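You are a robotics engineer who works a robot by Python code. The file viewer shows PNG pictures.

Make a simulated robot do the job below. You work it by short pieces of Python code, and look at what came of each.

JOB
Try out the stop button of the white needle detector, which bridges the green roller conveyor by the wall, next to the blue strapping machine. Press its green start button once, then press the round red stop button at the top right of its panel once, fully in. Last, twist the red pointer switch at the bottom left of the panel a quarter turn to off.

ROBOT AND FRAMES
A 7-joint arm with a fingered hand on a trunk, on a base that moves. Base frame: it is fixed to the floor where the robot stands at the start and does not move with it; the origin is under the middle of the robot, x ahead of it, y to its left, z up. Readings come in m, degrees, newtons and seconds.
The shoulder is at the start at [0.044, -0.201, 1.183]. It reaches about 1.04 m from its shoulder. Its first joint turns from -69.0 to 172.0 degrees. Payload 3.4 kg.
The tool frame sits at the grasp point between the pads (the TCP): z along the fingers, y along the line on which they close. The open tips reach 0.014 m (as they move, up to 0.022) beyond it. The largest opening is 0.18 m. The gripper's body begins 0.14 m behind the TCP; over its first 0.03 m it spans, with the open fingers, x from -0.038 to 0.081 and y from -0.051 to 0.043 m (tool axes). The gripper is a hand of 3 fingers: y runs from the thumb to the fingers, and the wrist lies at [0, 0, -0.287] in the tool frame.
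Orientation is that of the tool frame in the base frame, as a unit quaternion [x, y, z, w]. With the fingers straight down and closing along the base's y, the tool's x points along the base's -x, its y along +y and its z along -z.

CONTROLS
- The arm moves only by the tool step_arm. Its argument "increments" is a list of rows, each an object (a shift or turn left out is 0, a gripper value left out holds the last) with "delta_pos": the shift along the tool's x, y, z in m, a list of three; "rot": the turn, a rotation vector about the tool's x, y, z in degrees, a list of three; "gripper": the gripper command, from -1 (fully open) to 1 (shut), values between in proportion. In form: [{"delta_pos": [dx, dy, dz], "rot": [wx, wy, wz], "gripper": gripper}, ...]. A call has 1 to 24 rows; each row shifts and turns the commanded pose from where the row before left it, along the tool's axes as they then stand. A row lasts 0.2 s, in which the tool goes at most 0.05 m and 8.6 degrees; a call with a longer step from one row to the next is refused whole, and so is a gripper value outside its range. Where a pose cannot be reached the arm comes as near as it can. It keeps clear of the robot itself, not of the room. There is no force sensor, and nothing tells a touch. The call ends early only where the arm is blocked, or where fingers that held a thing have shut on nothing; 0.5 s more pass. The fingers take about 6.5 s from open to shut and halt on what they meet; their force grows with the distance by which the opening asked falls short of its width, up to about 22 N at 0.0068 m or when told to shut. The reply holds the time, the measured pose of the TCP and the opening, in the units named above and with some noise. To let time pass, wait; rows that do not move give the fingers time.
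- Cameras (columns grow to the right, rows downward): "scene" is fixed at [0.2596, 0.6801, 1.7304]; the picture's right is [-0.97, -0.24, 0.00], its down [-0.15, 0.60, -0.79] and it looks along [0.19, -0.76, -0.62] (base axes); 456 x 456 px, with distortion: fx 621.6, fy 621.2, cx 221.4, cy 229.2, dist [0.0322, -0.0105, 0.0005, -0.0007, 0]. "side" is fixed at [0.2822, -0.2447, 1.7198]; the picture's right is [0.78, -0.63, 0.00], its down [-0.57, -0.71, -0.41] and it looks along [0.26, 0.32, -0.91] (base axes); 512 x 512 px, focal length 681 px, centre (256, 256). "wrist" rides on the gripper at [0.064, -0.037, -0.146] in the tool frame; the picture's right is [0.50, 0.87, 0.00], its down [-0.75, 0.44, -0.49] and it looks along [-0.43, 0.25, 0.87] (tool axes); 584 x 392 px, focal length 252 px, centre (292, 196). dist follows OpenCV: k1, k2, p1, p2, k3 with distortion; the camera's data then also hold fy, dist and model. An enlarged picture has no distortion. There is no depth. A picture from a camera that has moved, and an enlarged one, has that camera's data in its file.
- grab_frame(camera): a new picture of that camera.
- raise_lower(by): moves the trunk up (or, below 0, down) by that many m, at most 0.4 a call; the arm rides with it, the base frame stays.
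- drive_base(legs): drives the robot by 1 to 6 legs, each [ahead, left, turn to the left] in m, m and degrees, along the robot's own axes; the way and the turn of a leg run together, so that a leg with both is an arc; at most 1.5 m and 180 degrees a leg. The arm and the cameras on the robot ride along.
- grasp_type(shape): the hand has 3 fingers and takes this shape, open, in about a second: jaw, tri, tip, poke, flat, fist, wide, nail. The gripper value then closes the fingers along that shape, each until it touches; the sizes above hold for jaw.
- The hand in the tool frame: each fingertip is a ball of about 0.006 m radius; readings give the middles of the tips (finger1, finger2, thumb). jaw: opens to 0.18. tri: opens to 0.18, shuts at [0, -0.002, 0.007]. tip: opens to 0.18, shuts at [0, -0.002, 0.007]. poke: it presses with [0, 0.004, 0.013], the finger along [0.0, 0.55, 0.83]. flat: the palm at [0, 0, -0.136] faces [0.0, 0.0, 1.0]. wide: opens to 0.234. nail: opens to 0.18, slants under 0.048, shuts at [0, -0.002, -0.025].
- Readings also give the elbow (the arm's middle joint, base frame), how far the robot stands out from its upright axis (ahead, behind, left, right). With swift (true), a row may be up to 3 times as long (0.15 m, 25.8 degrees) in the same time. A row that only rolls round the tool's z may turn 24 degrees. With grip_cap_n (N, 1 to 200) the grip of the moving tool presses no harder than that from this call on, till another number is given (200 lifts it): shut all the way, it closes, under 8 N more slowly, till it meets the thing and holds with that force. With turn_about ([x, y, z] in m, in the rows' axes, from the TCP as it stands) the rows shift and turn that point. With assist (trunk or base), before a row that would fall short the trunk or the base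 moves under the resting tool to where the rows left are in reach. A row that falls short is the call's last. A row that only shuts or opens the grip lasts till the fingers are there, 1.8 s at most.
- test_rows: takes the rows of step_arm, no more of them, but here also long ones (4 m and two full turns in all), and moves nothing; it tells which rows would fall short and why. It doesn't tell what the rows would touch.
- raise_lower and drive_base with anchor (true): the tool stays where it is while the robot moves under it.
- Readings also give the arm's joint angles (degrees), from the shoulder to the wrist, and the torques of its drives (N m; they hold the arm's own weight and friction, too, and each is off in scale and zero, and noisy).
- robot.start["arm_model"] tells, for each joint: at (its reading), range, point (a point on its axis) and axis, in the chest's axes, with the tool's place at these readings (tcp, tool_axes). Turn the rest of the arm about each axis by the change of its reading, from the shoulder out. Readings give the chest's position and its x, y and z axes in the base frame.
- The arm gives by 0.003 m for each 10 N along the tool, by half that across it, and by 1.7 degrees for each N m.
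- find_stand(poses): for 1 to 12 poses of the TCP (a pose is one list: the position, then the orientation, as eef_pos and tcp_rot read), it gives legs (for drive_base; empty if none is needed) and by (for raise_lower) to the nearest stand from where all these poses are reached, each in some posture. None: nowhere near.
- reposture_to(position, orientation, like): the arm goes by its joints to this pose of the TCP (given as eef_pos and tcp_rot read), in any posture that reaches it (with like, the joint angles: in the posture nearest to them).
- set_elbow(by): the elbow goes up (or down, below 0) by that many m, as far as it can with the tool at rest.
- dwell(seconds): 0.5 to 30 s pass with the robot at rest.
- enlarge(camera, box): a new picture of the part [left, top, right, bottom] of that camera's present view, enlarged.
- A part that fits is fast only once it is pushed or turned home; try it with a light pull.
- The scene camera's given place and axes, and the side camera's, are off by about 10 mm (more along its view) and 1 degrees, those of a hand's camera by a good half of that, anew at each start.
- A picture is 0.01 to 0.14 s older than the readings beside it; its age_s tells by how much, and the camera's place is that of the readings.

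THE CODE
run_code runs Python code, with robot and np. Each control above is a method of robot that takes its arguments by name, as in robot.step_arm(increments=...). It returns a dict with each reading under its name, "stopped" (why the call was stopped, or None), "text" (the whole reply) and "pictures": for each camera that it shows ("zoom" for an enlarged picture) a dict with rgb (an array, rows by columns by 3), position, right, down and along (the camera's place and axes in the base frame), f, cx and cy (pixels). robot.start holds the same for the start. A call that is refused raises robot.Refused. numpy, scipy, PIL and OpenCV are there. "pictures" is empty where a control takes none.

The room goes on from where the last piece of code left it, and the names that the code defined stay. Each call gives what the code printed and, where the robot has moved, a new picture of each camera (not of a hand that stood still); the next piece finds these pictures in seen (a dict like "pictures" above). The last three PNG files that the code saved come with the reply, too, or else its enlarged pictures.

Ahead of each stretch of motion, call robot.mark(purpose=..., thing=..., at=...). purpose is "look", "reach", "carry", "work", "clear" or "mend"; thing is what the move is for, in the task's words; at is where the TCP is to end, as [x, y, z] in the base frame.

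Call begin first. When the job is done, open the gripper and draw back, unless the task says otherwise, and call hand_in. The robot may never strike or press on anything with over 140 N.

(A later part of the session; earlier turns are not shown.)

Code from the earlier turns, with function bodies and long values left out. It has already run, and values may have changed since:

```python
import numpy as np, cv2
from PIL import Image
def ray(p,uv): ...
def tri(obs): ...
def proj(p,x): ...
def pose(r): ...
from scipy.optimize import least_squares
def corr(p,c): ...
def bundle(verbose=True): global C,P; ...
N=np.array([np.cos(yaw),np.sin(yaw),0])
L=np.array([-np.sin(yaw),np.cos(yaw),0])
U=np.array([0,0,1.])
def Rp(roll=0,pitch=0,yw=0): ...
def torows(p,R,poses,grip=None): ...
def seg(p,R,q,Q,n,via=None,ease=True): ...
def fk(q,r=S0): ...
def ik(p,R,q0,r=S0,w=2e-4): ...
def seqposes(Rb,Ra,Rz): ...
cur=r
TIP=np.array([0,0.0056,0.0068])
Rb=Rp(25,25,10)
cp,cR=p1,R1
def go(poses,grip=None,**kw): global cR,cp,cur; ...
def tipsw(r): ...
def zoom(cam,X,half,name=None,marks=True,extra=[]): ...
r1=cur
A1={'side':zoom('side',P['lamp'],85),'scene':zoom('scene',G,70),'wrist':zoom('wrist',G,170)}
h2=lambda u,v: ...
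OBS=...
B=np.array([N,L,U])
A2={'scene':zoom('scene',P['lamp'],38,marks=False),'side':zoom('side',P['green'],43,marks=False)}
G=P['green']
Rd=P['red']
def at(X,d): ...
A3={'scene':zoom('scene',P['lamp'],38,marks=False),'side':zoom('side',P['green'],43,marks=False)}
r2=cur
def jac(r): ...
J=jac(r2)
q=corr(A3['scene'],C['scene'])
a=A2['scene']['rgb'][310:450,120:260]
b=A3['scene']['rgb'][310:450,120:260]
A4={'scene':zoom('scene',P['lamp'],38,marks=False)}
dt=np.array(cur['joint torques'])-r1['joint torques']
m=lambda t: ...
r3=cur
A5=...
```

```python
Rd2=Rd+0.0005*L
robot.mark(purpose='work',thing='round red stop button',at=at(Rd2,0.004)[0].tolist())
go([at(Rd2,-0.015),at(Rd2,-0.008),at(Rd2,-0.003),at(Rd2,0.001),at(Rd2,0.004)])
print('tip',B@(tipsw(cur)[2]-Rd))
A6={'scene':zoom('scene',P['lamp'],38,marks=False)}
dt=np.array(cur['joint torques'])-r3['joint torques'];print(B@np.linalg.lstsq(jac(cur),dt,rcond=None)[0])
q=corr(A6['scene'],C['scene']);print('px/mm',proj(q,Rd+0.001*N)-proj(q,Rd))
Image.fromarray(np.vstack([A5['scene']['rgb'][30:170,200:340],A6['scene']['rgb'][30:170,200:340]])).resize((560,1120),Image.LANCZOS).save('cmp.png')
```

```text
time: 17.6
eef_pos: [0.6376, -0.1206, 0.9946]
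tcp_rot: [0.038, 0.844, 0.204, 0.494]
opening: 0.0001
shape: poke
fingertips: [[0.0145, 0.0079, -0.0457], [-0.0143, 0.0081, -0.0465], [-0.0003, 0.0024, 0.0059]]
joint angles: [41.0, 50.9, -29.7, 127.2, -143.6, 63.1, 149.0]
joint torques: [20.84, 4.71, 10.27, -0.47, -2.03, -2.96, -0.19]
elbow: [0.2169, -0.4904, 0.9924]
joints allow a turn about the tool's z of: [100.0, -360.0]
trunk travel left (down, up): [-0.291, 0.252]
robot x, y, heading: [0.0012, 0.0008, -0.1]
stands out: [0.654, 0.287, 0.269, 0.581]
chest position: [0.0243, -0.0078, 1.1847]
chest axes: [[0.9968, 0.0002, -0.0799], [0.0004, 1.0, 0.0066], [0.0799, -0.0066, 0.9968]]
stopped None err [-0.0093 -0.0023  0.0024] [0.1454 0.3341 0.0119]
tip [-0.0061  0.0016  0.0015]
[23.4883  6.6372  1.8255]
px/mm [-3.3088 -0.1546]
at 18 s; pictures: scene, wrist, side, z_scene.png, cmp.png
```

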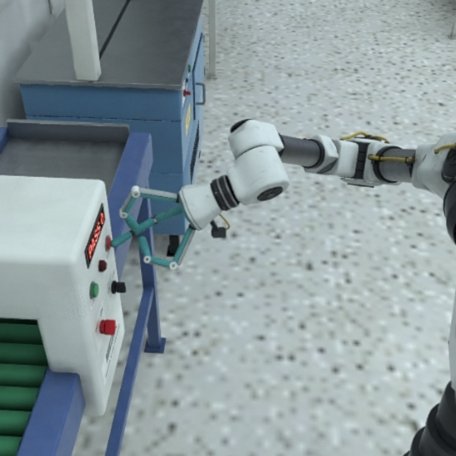

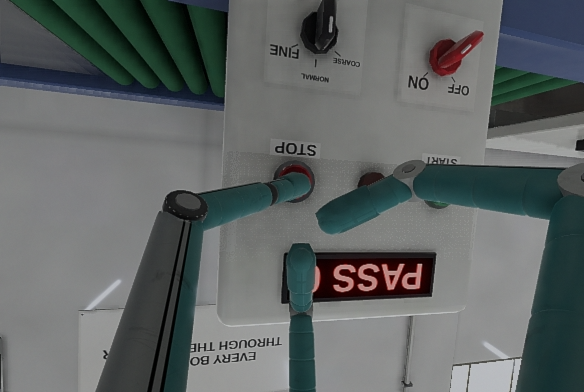

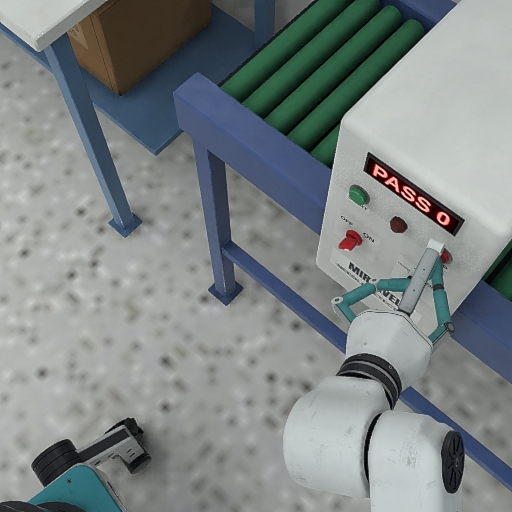

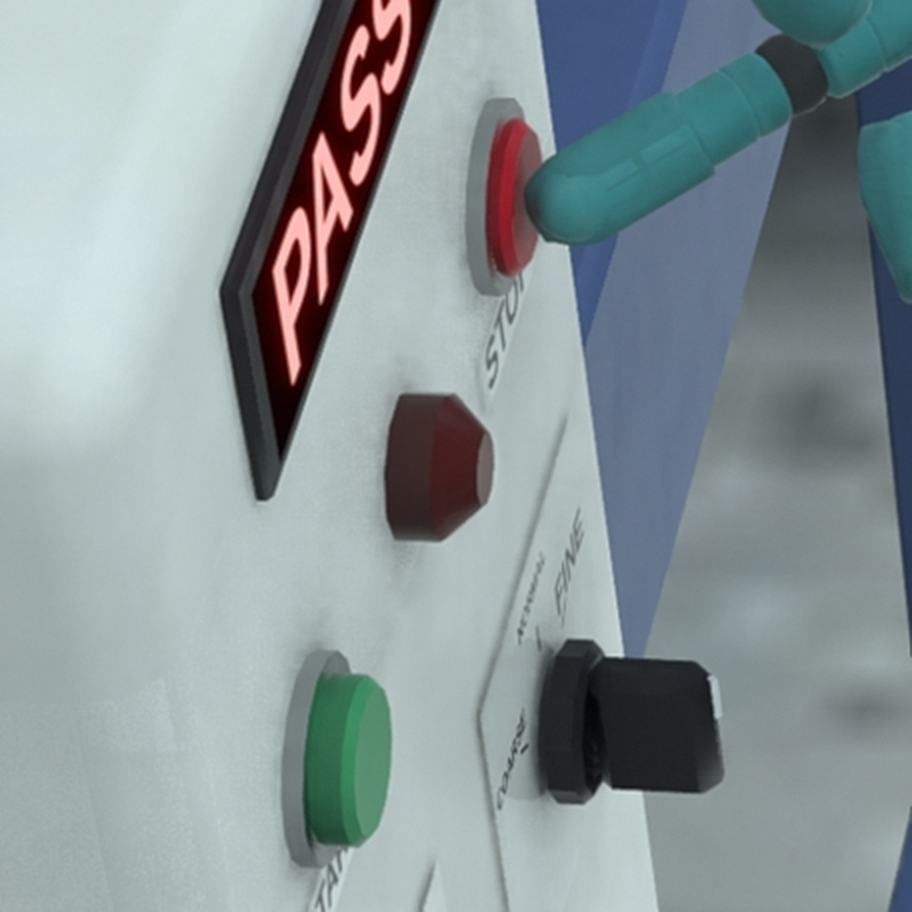

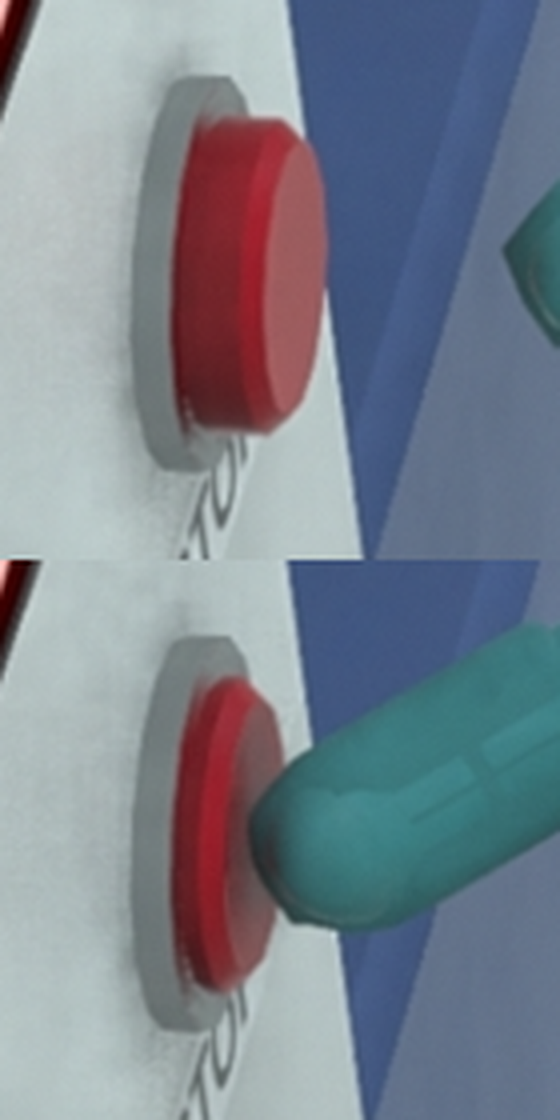

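```python
OBS[:]=[o for o in OBS if not (isinstance(o[2],str) and o[2] in('redmark','blackmark') and o[0]=='scene')]
for n,w,s in [('redmark',(588,376),(151,680)),('lTR',(109,735),(402,605)),('lBR',(172,38),(344,768)),('tON',(316,546),(283,586)),('tOFF',(517,579),(174,504))]:
    OBS+=[('wrist',A5['wrist'],n,h2(*w),3),('side',A5['side'],n,h2(*s),1.5)]
OBS+=[('wrist',A1['wrist'],'tON',h2(536,134),1.2),('wrist',A1['wrist'],'tOFF',h2(606,144),1.2)]
bundle(False)
for n in P: print(n,B@(P[n]-G))
def onplane(p,cam,uv,d):
    o,v=ray(corr(p,C[cam]),uv);t=(d-(o-G)@N)/(v@N);return B@(o+t*v-G)
print('blade front (wrist)');
for uv in [(513,440),(535,458),(697,252),(713,268),(588,376)]: print(onplane(A5['wrist'],'wrist',h2(*uv),-0.0205))
print('hub')
hub=np.array([onplane(A5['wrist'],'wrist',h2(*uv),0.0) for uv in [(487,290),(421,302),(371,362),(360,448),(398,512),(460,545),(526,532),(568,474)]]);print(hub)
s=least_squares(lambda x:np.linalg.norm(hub[:,1:]-x[:2],axis=1)-x[2],[0,-.1,.013]);print(s.x,s.fun)
SWa=G-0.012*L-0.099*U
Ra=Rp(45)
def path_to_sw(d,n=12):
    a=at(Rd2,-0.022)[0]
    return [at(Rd2,-0.008),(a,Rb)]+seg(a,Rb,SWa+N*d,Ra,n,via=a-0.04*N-0.04*U+0.02*L)
for d in (-0.06,-0.055):
    ps=path_to_sw(d)+[(SWa-0.017*N,Ra),(SWa-0.017*N,Rp(-55)),(SWa-0.10*N,Rp(-50))]
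    print(robot.test_rows(increments=torows(cp,cR,ps))['text'])
```

```text
blackmark [-0.0221 -0.1097 -0.0938]
dBL [0.0056 0.0033 0.0499]
dBR [ 0.005  -0.1232  0.0497]
dTL [0.0063 0.0032 0.0874]
dTR [ 0.0064 -0.1231  0.0875]
green [ 0.0003 -0.0002 -0.0005]
lBR [ 0.0057 -0.045  -0.1368]
lTR [ 0.0059 -0.0449 -0.0667]
lamp [-0.0017 -0.0605 -0.0006]
red [-0.0002 -0.1199 -0.0008]
redmark [-0.0218 -0.0152 -0.0955]
tOFF [ 0.0057  0.0024 -0.0887]
tON [ 0.0056 -0.0226 -0.0887]
blade front (wrist)
[-0.0205 -0.0216 -0.0897]
[-0.0205 -0.019  -0.0884]
[-0.0205 -0.0034 -0.1097]
[-0.0205 -0.0014 -0.1086]
[-0.0205 -0.0141 -0.0966]
hub
[[ 0.     -0.0094 -0.1149]
 [-0.     -0.0171 -0.1124]
 [ 0.     -0.0223 -0.1056]
 [ 0.     -0.0227 -0.0969]
 [ 0.     -0.0175 -0.0912]
 [-0.     -0.0097 -0.0889]
 [ 0.     -0.0019 -0.0913]
 [-0.      0.0026 -0.0979]]
[-0.01   -0.1017  0.0131] [ 0.0001 -0.0002 -0.0001  0.0005 -0.0002 -0.0003  0.0001  0.0001]
every row is in reach
fingertips at the last pose, as now bent (base frame): [[0.487, -0.042, 0.88], [0.483, -0.021, 0.898], [0.537, -0.026, 0.894]]
every row is in reach
fingertips at the last pose, as now bent (base frame): [[0.487, -0.042, 0.88], [0.483, -0.021, 0.898], [0.537, -0.027, 0.894]]
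at 18 s; pictures: scene, wrist, side
```

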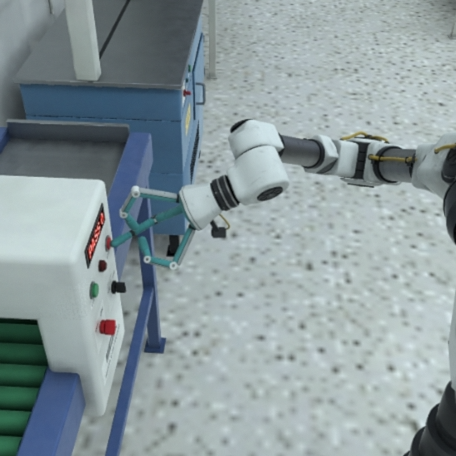

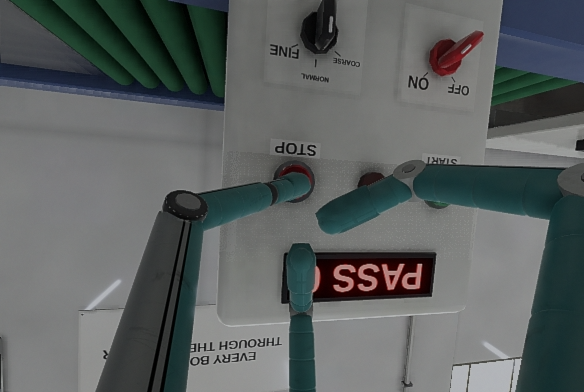

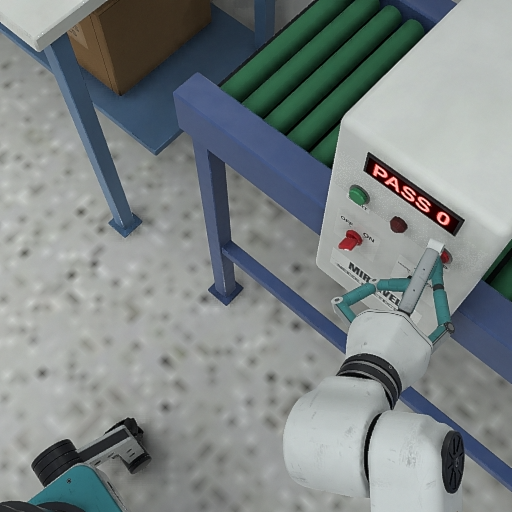

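```python
SWa=G-0.010*L-0.1015*U
robot.mark(purpose='reach',thing='red pointer switch',at=(SWa-0.065*N).tolist())
go(path_to_sw(-0.065,12))
r4=cur
A7={'scene':zoom('scene',P['lamp'],38,marks=False),'wrist':zoom('wrist',SWa,170)}
```

```text
time: 20.9
eef_pos: [0.5654, -0.0217, 0.8914]
tcp_rot: [0.214, 0.674, 0.324, 0.628]
opening: 0.0001
shape: poke
fingertips: [[0.0145, 0.0079, -0.0457], [-0.0143, 0.0081, -0.0465], [0.0005, -0.0002, 0.0077]]
joint angles: [-16.3, -7.3, -7.9, 122.5, -160.1, 14.1, 105.5]
joint torques: [3.21, -4.3, -2.27, 8.23, 0.69, -0.75, -0.12]
elbow: [-0.0632, -0.1455, 0.8183]
joints allow a turn about the tool's z of: [30.0, -280.0]
trunk travel left (down, up): [-0.291, 0.252]
robot x, y, heading: [0.0014, 0.001, -0.1]
stands out: [0.582, 0.288, 0.269, 0.27]
chest position: [0.0254, -0.0027, 1.1853]
chest axes: [[0.9967, 0.0001, -0.0815], [0.0, 1.0, 0.0022], [0.0815, -0.0022, 0.9967]]
stopped None err [-0.0008 -0.0012  0.0016] [ 0.1525 -0.0946 -0.0946]
at 21 s; pictures: scene, wrist, side, z_scene.png, z_wrist.png
```

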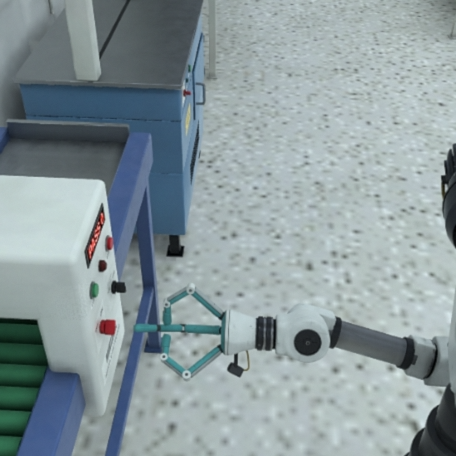

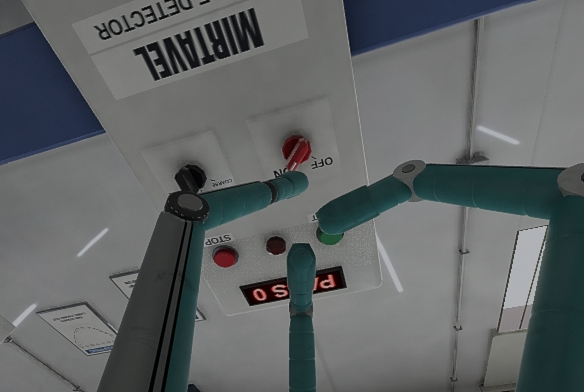

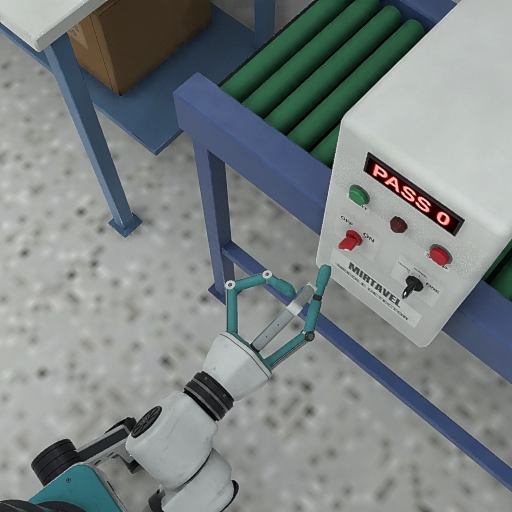

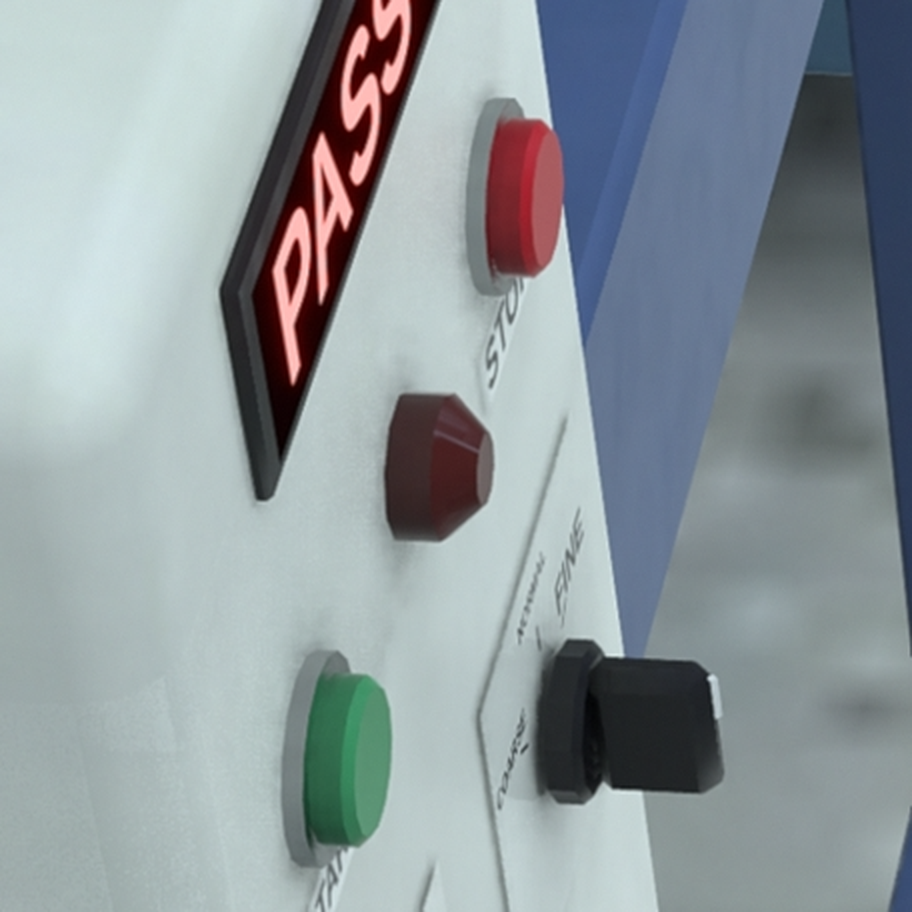

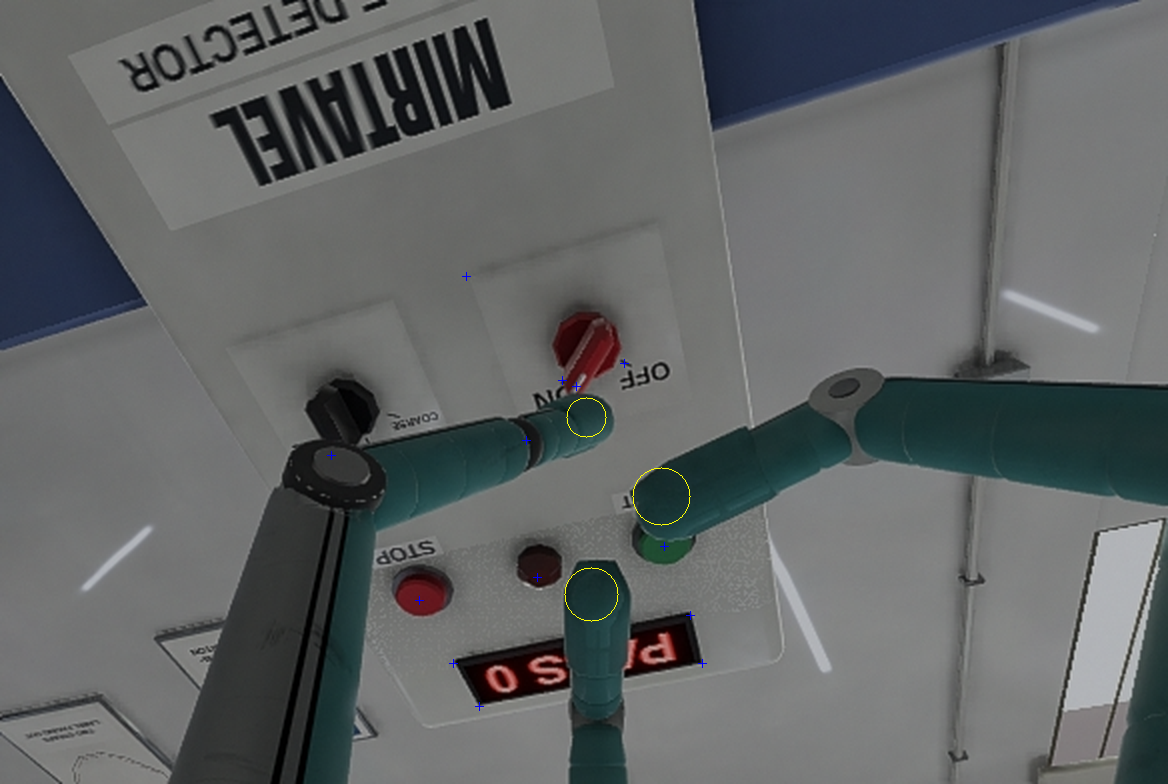

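```python
robot.mark(purpose='reach',thing='red pointer switch',at=(SWa-0.045*N+0.0045*Ra[:,1]).tolist())
cur=robot.grasp_type(shape='jaw'); print(cur['text'])
err=(pose(r4)[0]+pose(cur)[0])/2-cp; print(err)
tg=SWa-0.045*N+0.0045*Ra[:,1]-err
n=24
go(seg(cp,cR,tg,Ra,n),grip=[min(0.556,-1+1.556*(i+2)/n) for i in range(n)])
r5=cur
for t in tipsw(cur): print(Ra.T@(t-SWa))
A8={'scene':zoom('scene',SWa-0.02*N,38),'side':zoom('side',SWa-0.02*N,43),'wrist':zoom('wrist',SWa-0.02*N,65)}
```

```text
time: 21.8
eef_pos: [0.5655, -0.0217, 0.8916]
tcp_rot: [0.211, 0.675, 0.324, 0.628]
opening: 0.1787
shape: jaw
fingertips: [[0.082, 0.0482, 0.0073], [-0.0817, 0.0484, 0.0073], [-0.0004, -0.0957, 0.008]]
joint angles: [-16.3, -7.2, -7.9, 122.5, -160.1, 14.2, 105.7]
joint torques: [3.24, -3.79, -2.34, 8.39, 0.68, -0.67, -0.13]
elbow: [-0.0629, -0.1488, 0.8187]
trunk travel left (down, up): [-0.291, 0.252]
robot x, y, heading: [0.0014, 0.001, -0.1]
stands out: [0.592, 0.288, 0.269, 0.27]
chest position: [0.0254, -0.0027, 1.1853]
chest axes: [[0.9967, 0.0002, -0.0815], [0.0, 1.0, 0.0022], [0.0815, -0.0022, 0.9967]]
[-0.0007 -0.0012  0.0017]
time: 30.0
eef_pos: [0.5849, -0.0122, 0.8933]
tcp_rot: [0.213, 0.675, 0.324, 0.628]
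opening: 0.0395
shape: jaw
fingertips: [[0.0224, 0.013, 0.007], [-0.0218, 0.0127, 0.0065], [0.0, -0.0269, 0.0075]]
joint angles: [-13.9, -11.3, -7.0, 118.8, -153.2, 14.4, 95.6]
joint torques: [4.57, -5.2, -2.77, 8.49, 0.68, -0.53, -0.15]
elbow: [-0.0458, -0.1214, 0.8165]
joints allow a turn about the tool's z of: [0.0, -280.0]
trunk travel left (down, up): [-0.291, 0.252]
robot x, y, heading: [0.0014, 0.001, -0.1]
stands out: [0.605, 0.288, 0.269, 0.273]
chest position: [0.0256, -0.0024, 1.1851]
chest axes: [[0.9967, 0.0002, -0.0818], [0.0, 1.0, 0.002], [0.0818, -0.002, 0.9966]]
stopped None err [-0.0012  0.0005  0.0021] [ 0.1178  0.0147 -0.1963]
[ 0.0235  0.0189 -0.0381]
[-0.0207  0.0188 -0.0386]
[ 0.0009 -0.0209 -0.0377]
at 30 s; pictures: scene, wrist, side, z_scene.png, z_side.png, z_wrist.png
```

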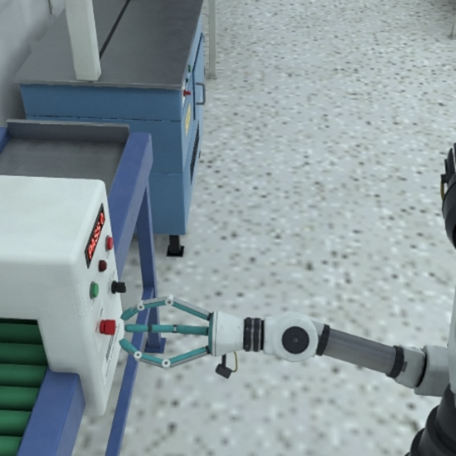

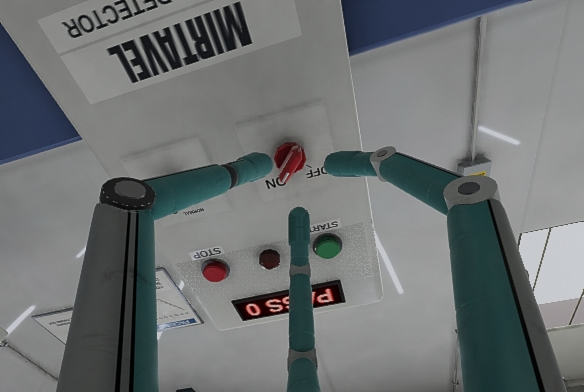

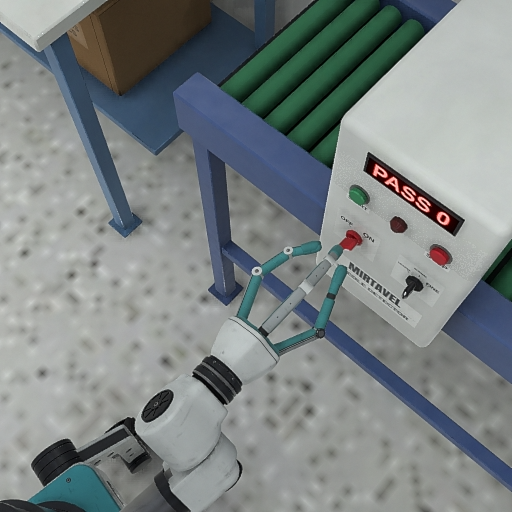

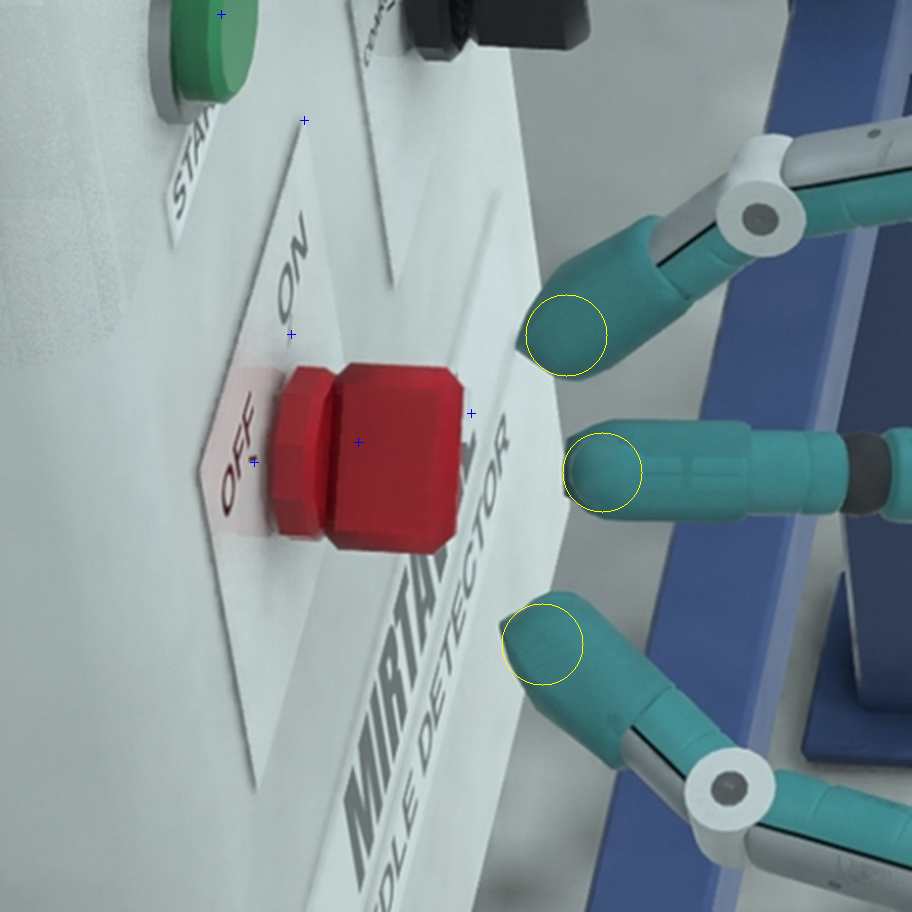

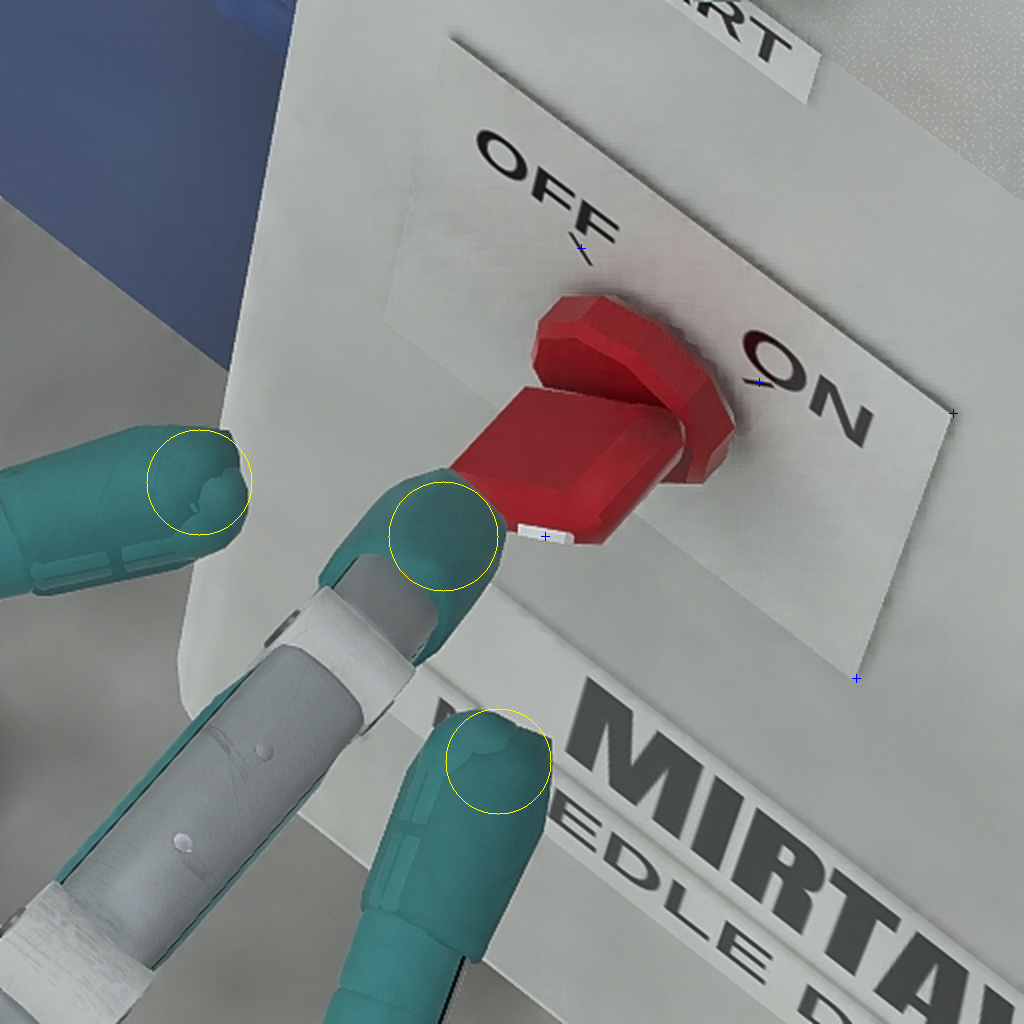

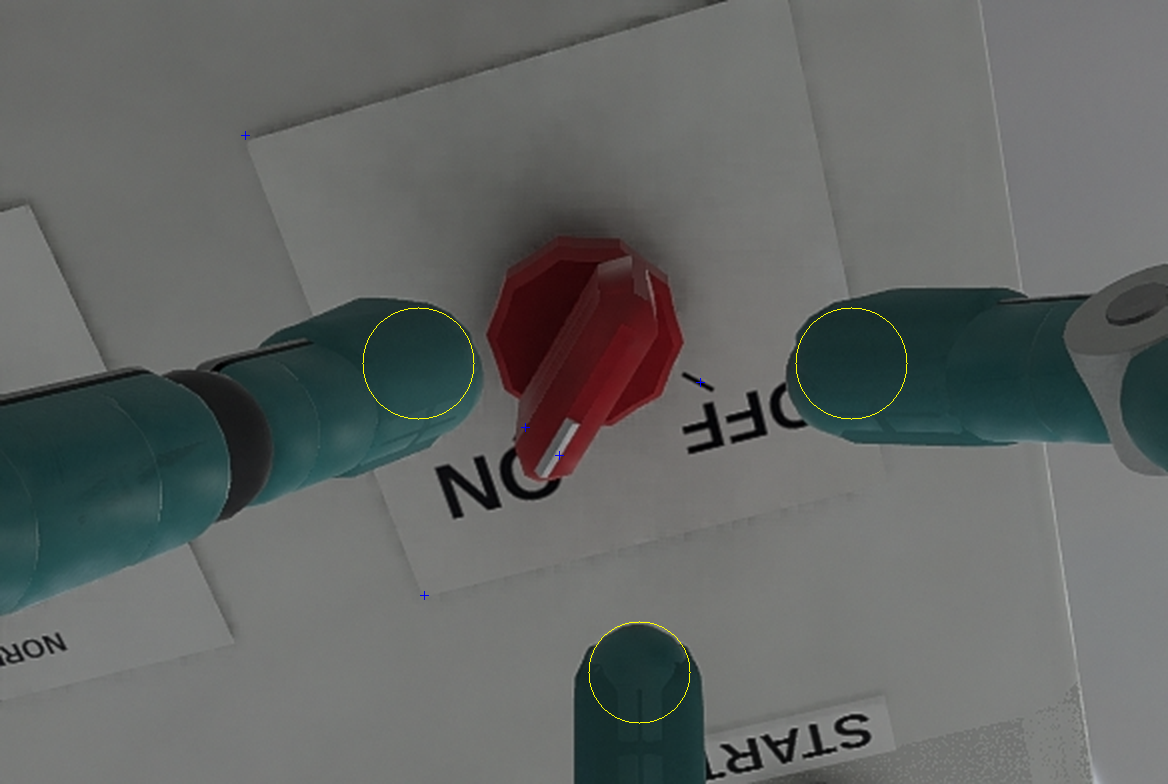

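```python
tg=cp+Ra@np.array([-0.0015,-0.0016,0.0272])
robot.mark(purpose='reach',thing='red pointer switch',at=tg.tolist())
ps=seg(cp,cR,tg,Ra,5)
go(ps+[ps[-1]],grip=[0.556,0.556,0.58,0.61,0.64,1.0])
r6=cur
for t in tipsw(cur): print(Ra.T@(t-SWa))
A9={'scene':zoom('scene',SWa-0.02*N,38,marks=False),'side':zoom('side',SWa-0.02*N,43,marks=False),'wrist':zoom('wrist',SWa-0.02*N,65,marks=False)}
```

```text
time: 33.2
eef_pos: [0.6129, -0.0093, 0.8931]
tcp_rot: [0.212, 0.675, 0.325, 0.628]
opening: 0.0083
shape: jaw
fingertips: [[0.0038, 0.0029, 0.0052], [-0.0034, 0.0025, 0.0063], [0.0004, -0.0125, 0.0057]]
joint angles: [-9.3, -11.6, -6.3, 115.7, -156.1, 15.5, 98.7]
joint torques: [5.44, -5.55, -2.95, 8.38, 0.76, -0.64, -0.14]
elbow: [-0.0141, -0.1178, 0.8097]
joints allow a turn about the tool's z of: [0.0, -280.0]
trunk travel left (down, up): [-0.291, 0.252]
robot x, y, heading: [0.0014, 0.001, -0.1]
stands out: [0.631, 0.288, 0.269, 0.273]
chest position: [0.0262, -0.0033, 1.1852]
chest axes: [[0.9966, 0.0002, -0.0825], [0.0, 1.0, 0.0019], [0.0825, -0.0019, 0.9966]]
stopped None err [-0.0003  0.0009  0.0019] [-0.0313  0.0765 -0.2016]
[ 0.0036  0.0074 -0.0119]
[-0.0036  0.007  -0.0108]
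[ 0.0001 -0.008  -0.0113]
at 33 s; pictures: scene, wrist, side, z_scene.png, z_side.png, z_wrist.png
```

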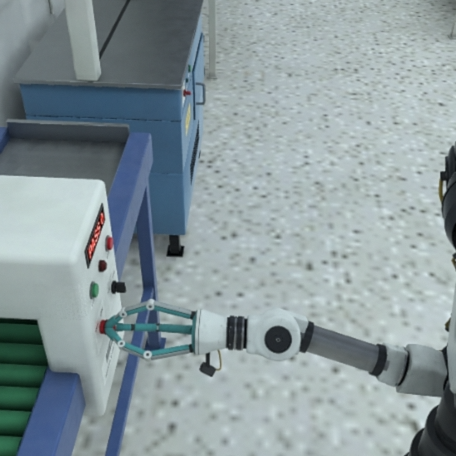

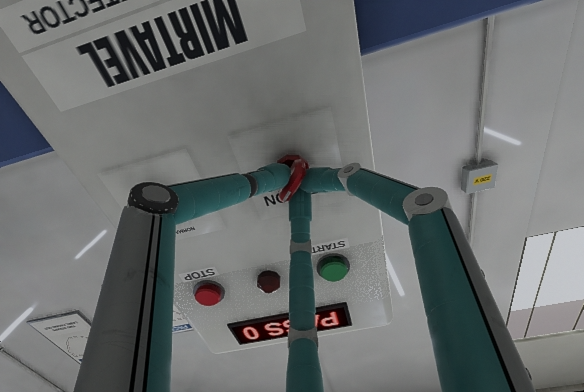

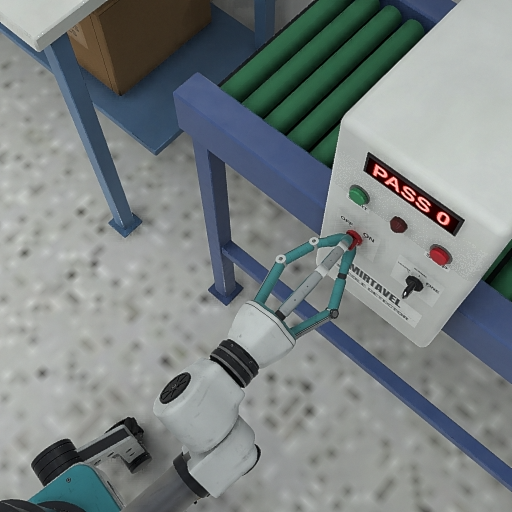

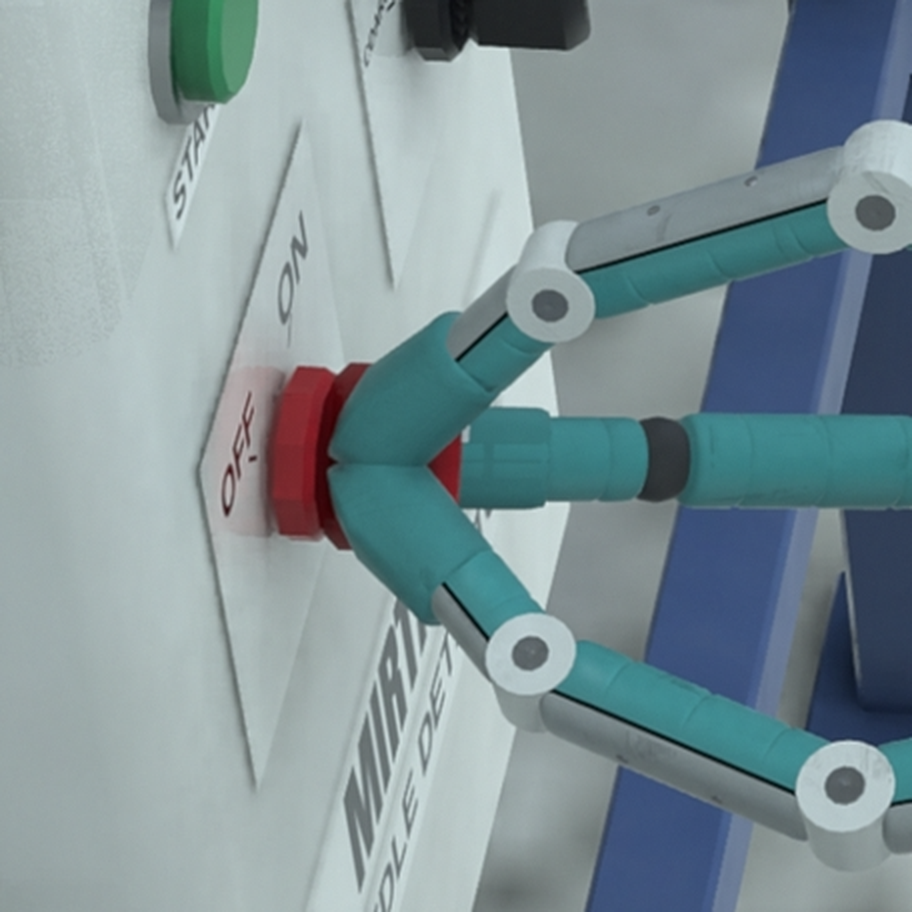

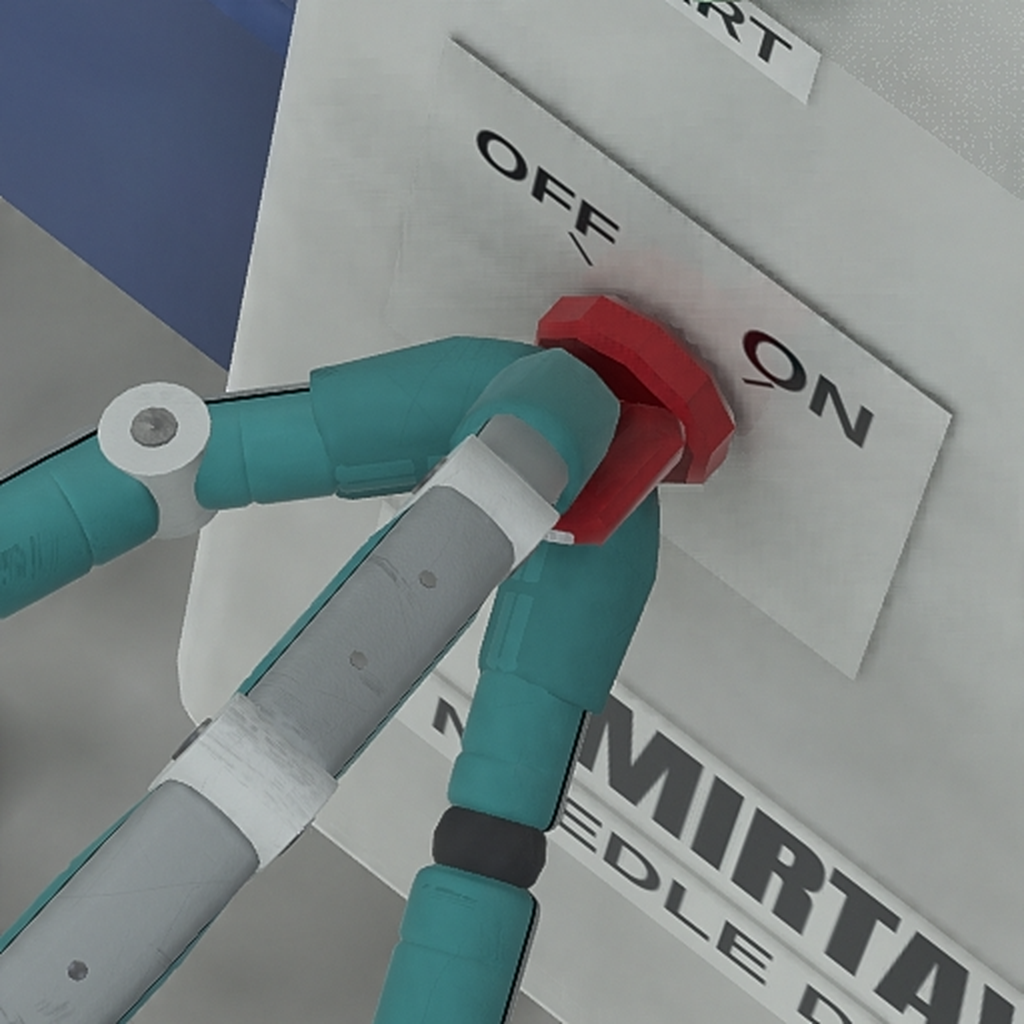

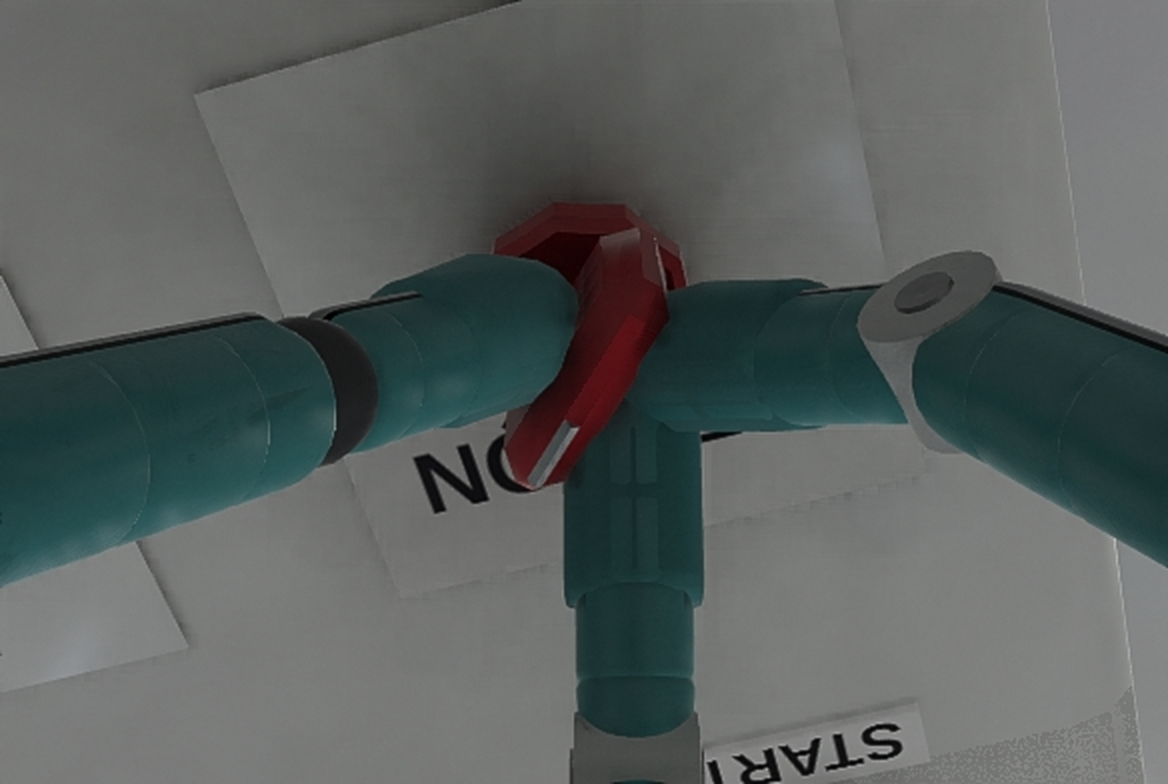

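```python
ax=np.array([0.0002,-0.0046,0]); cen=cp+cR@ax
def rollpose(a): 
    Q=Rp(a); return (cen-Q@ax,Q)
print(robot.test_rows(increments=torows(cp,cR,[rollpose(a) for a in np.linspace(45,-60,15)[1:]]))['text'])
robot.mark(purpose='work',thing='red pointer switch',at=rollpose(-45)[0].tolist())
go([rollpose(a) for a in (41,35,28,21,15)])
for t in tipsw(cur): print(cR.T@(t-SWa))
A10={'scene':zoom('scene',SWa-0.02*N,38,marks=False),'side':zoom('side',SWa-0.02*N,43,marks=False),'wrist':zoom('wrist',SWa-0.02*N,65,marks=False)}
```

```text
every row is in reach
fingertips at the last pose, as now bent (base frame): [[0.619, -0.012, 0.882], [0.618, -0.005, 0.886], [0.62, -0.015, 0.897]]
time: 34.7
eef_pos: [0.6131, -0.0079, 0.891]
tcp_rot: [0.029, 0.706, 0.153, 0.69]
opening: 0.0087
shape: jaw
fingertips: [[0.0025, 0.0036, 0.0057], [-0.0033, 0.0016, 0.0062], [0.0004, -0.0125, 0.0057]]
joint angles: [-9.1, -10.5, -6.8, 115.6, -157.6, 15.1, 71.2]
joint torques: [6.5, -6.85, -3.97, 9.86, 0.86, -0.88, -0.2]
elbow: [-0.0152, -0.1249, 0.8093]
joints allow a turn about the tool's z of: [0.0, -250.0]
trunk travel left (down, up): [-0.291, 0.252]
robot x, y, heading: [0.0014, 0.001, -0.1]
stands out: [0.631, 0.288, 0.269, 0.272]
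chest position: [0.0264, -0.0037, 1.1852]
chest axes: [[0.9966, 0.0001, -0.0827], [0.0001, 1.0, 0.0023], [0.0827, -0.0023, 0.9966]]
stopped None err [0.0001 0.001  0.0018] [-0.2935  0.0645 -0.1453]
[ 0.0025  0.0082 -0.0109]
[-0.0033  0.0062 -0.0104]
[ 0.0003 -0.0079 -0.0109]
at 35 s; pictures: scene, wrist, side, z_scene.png, z_side.png, z_wrist.png
```

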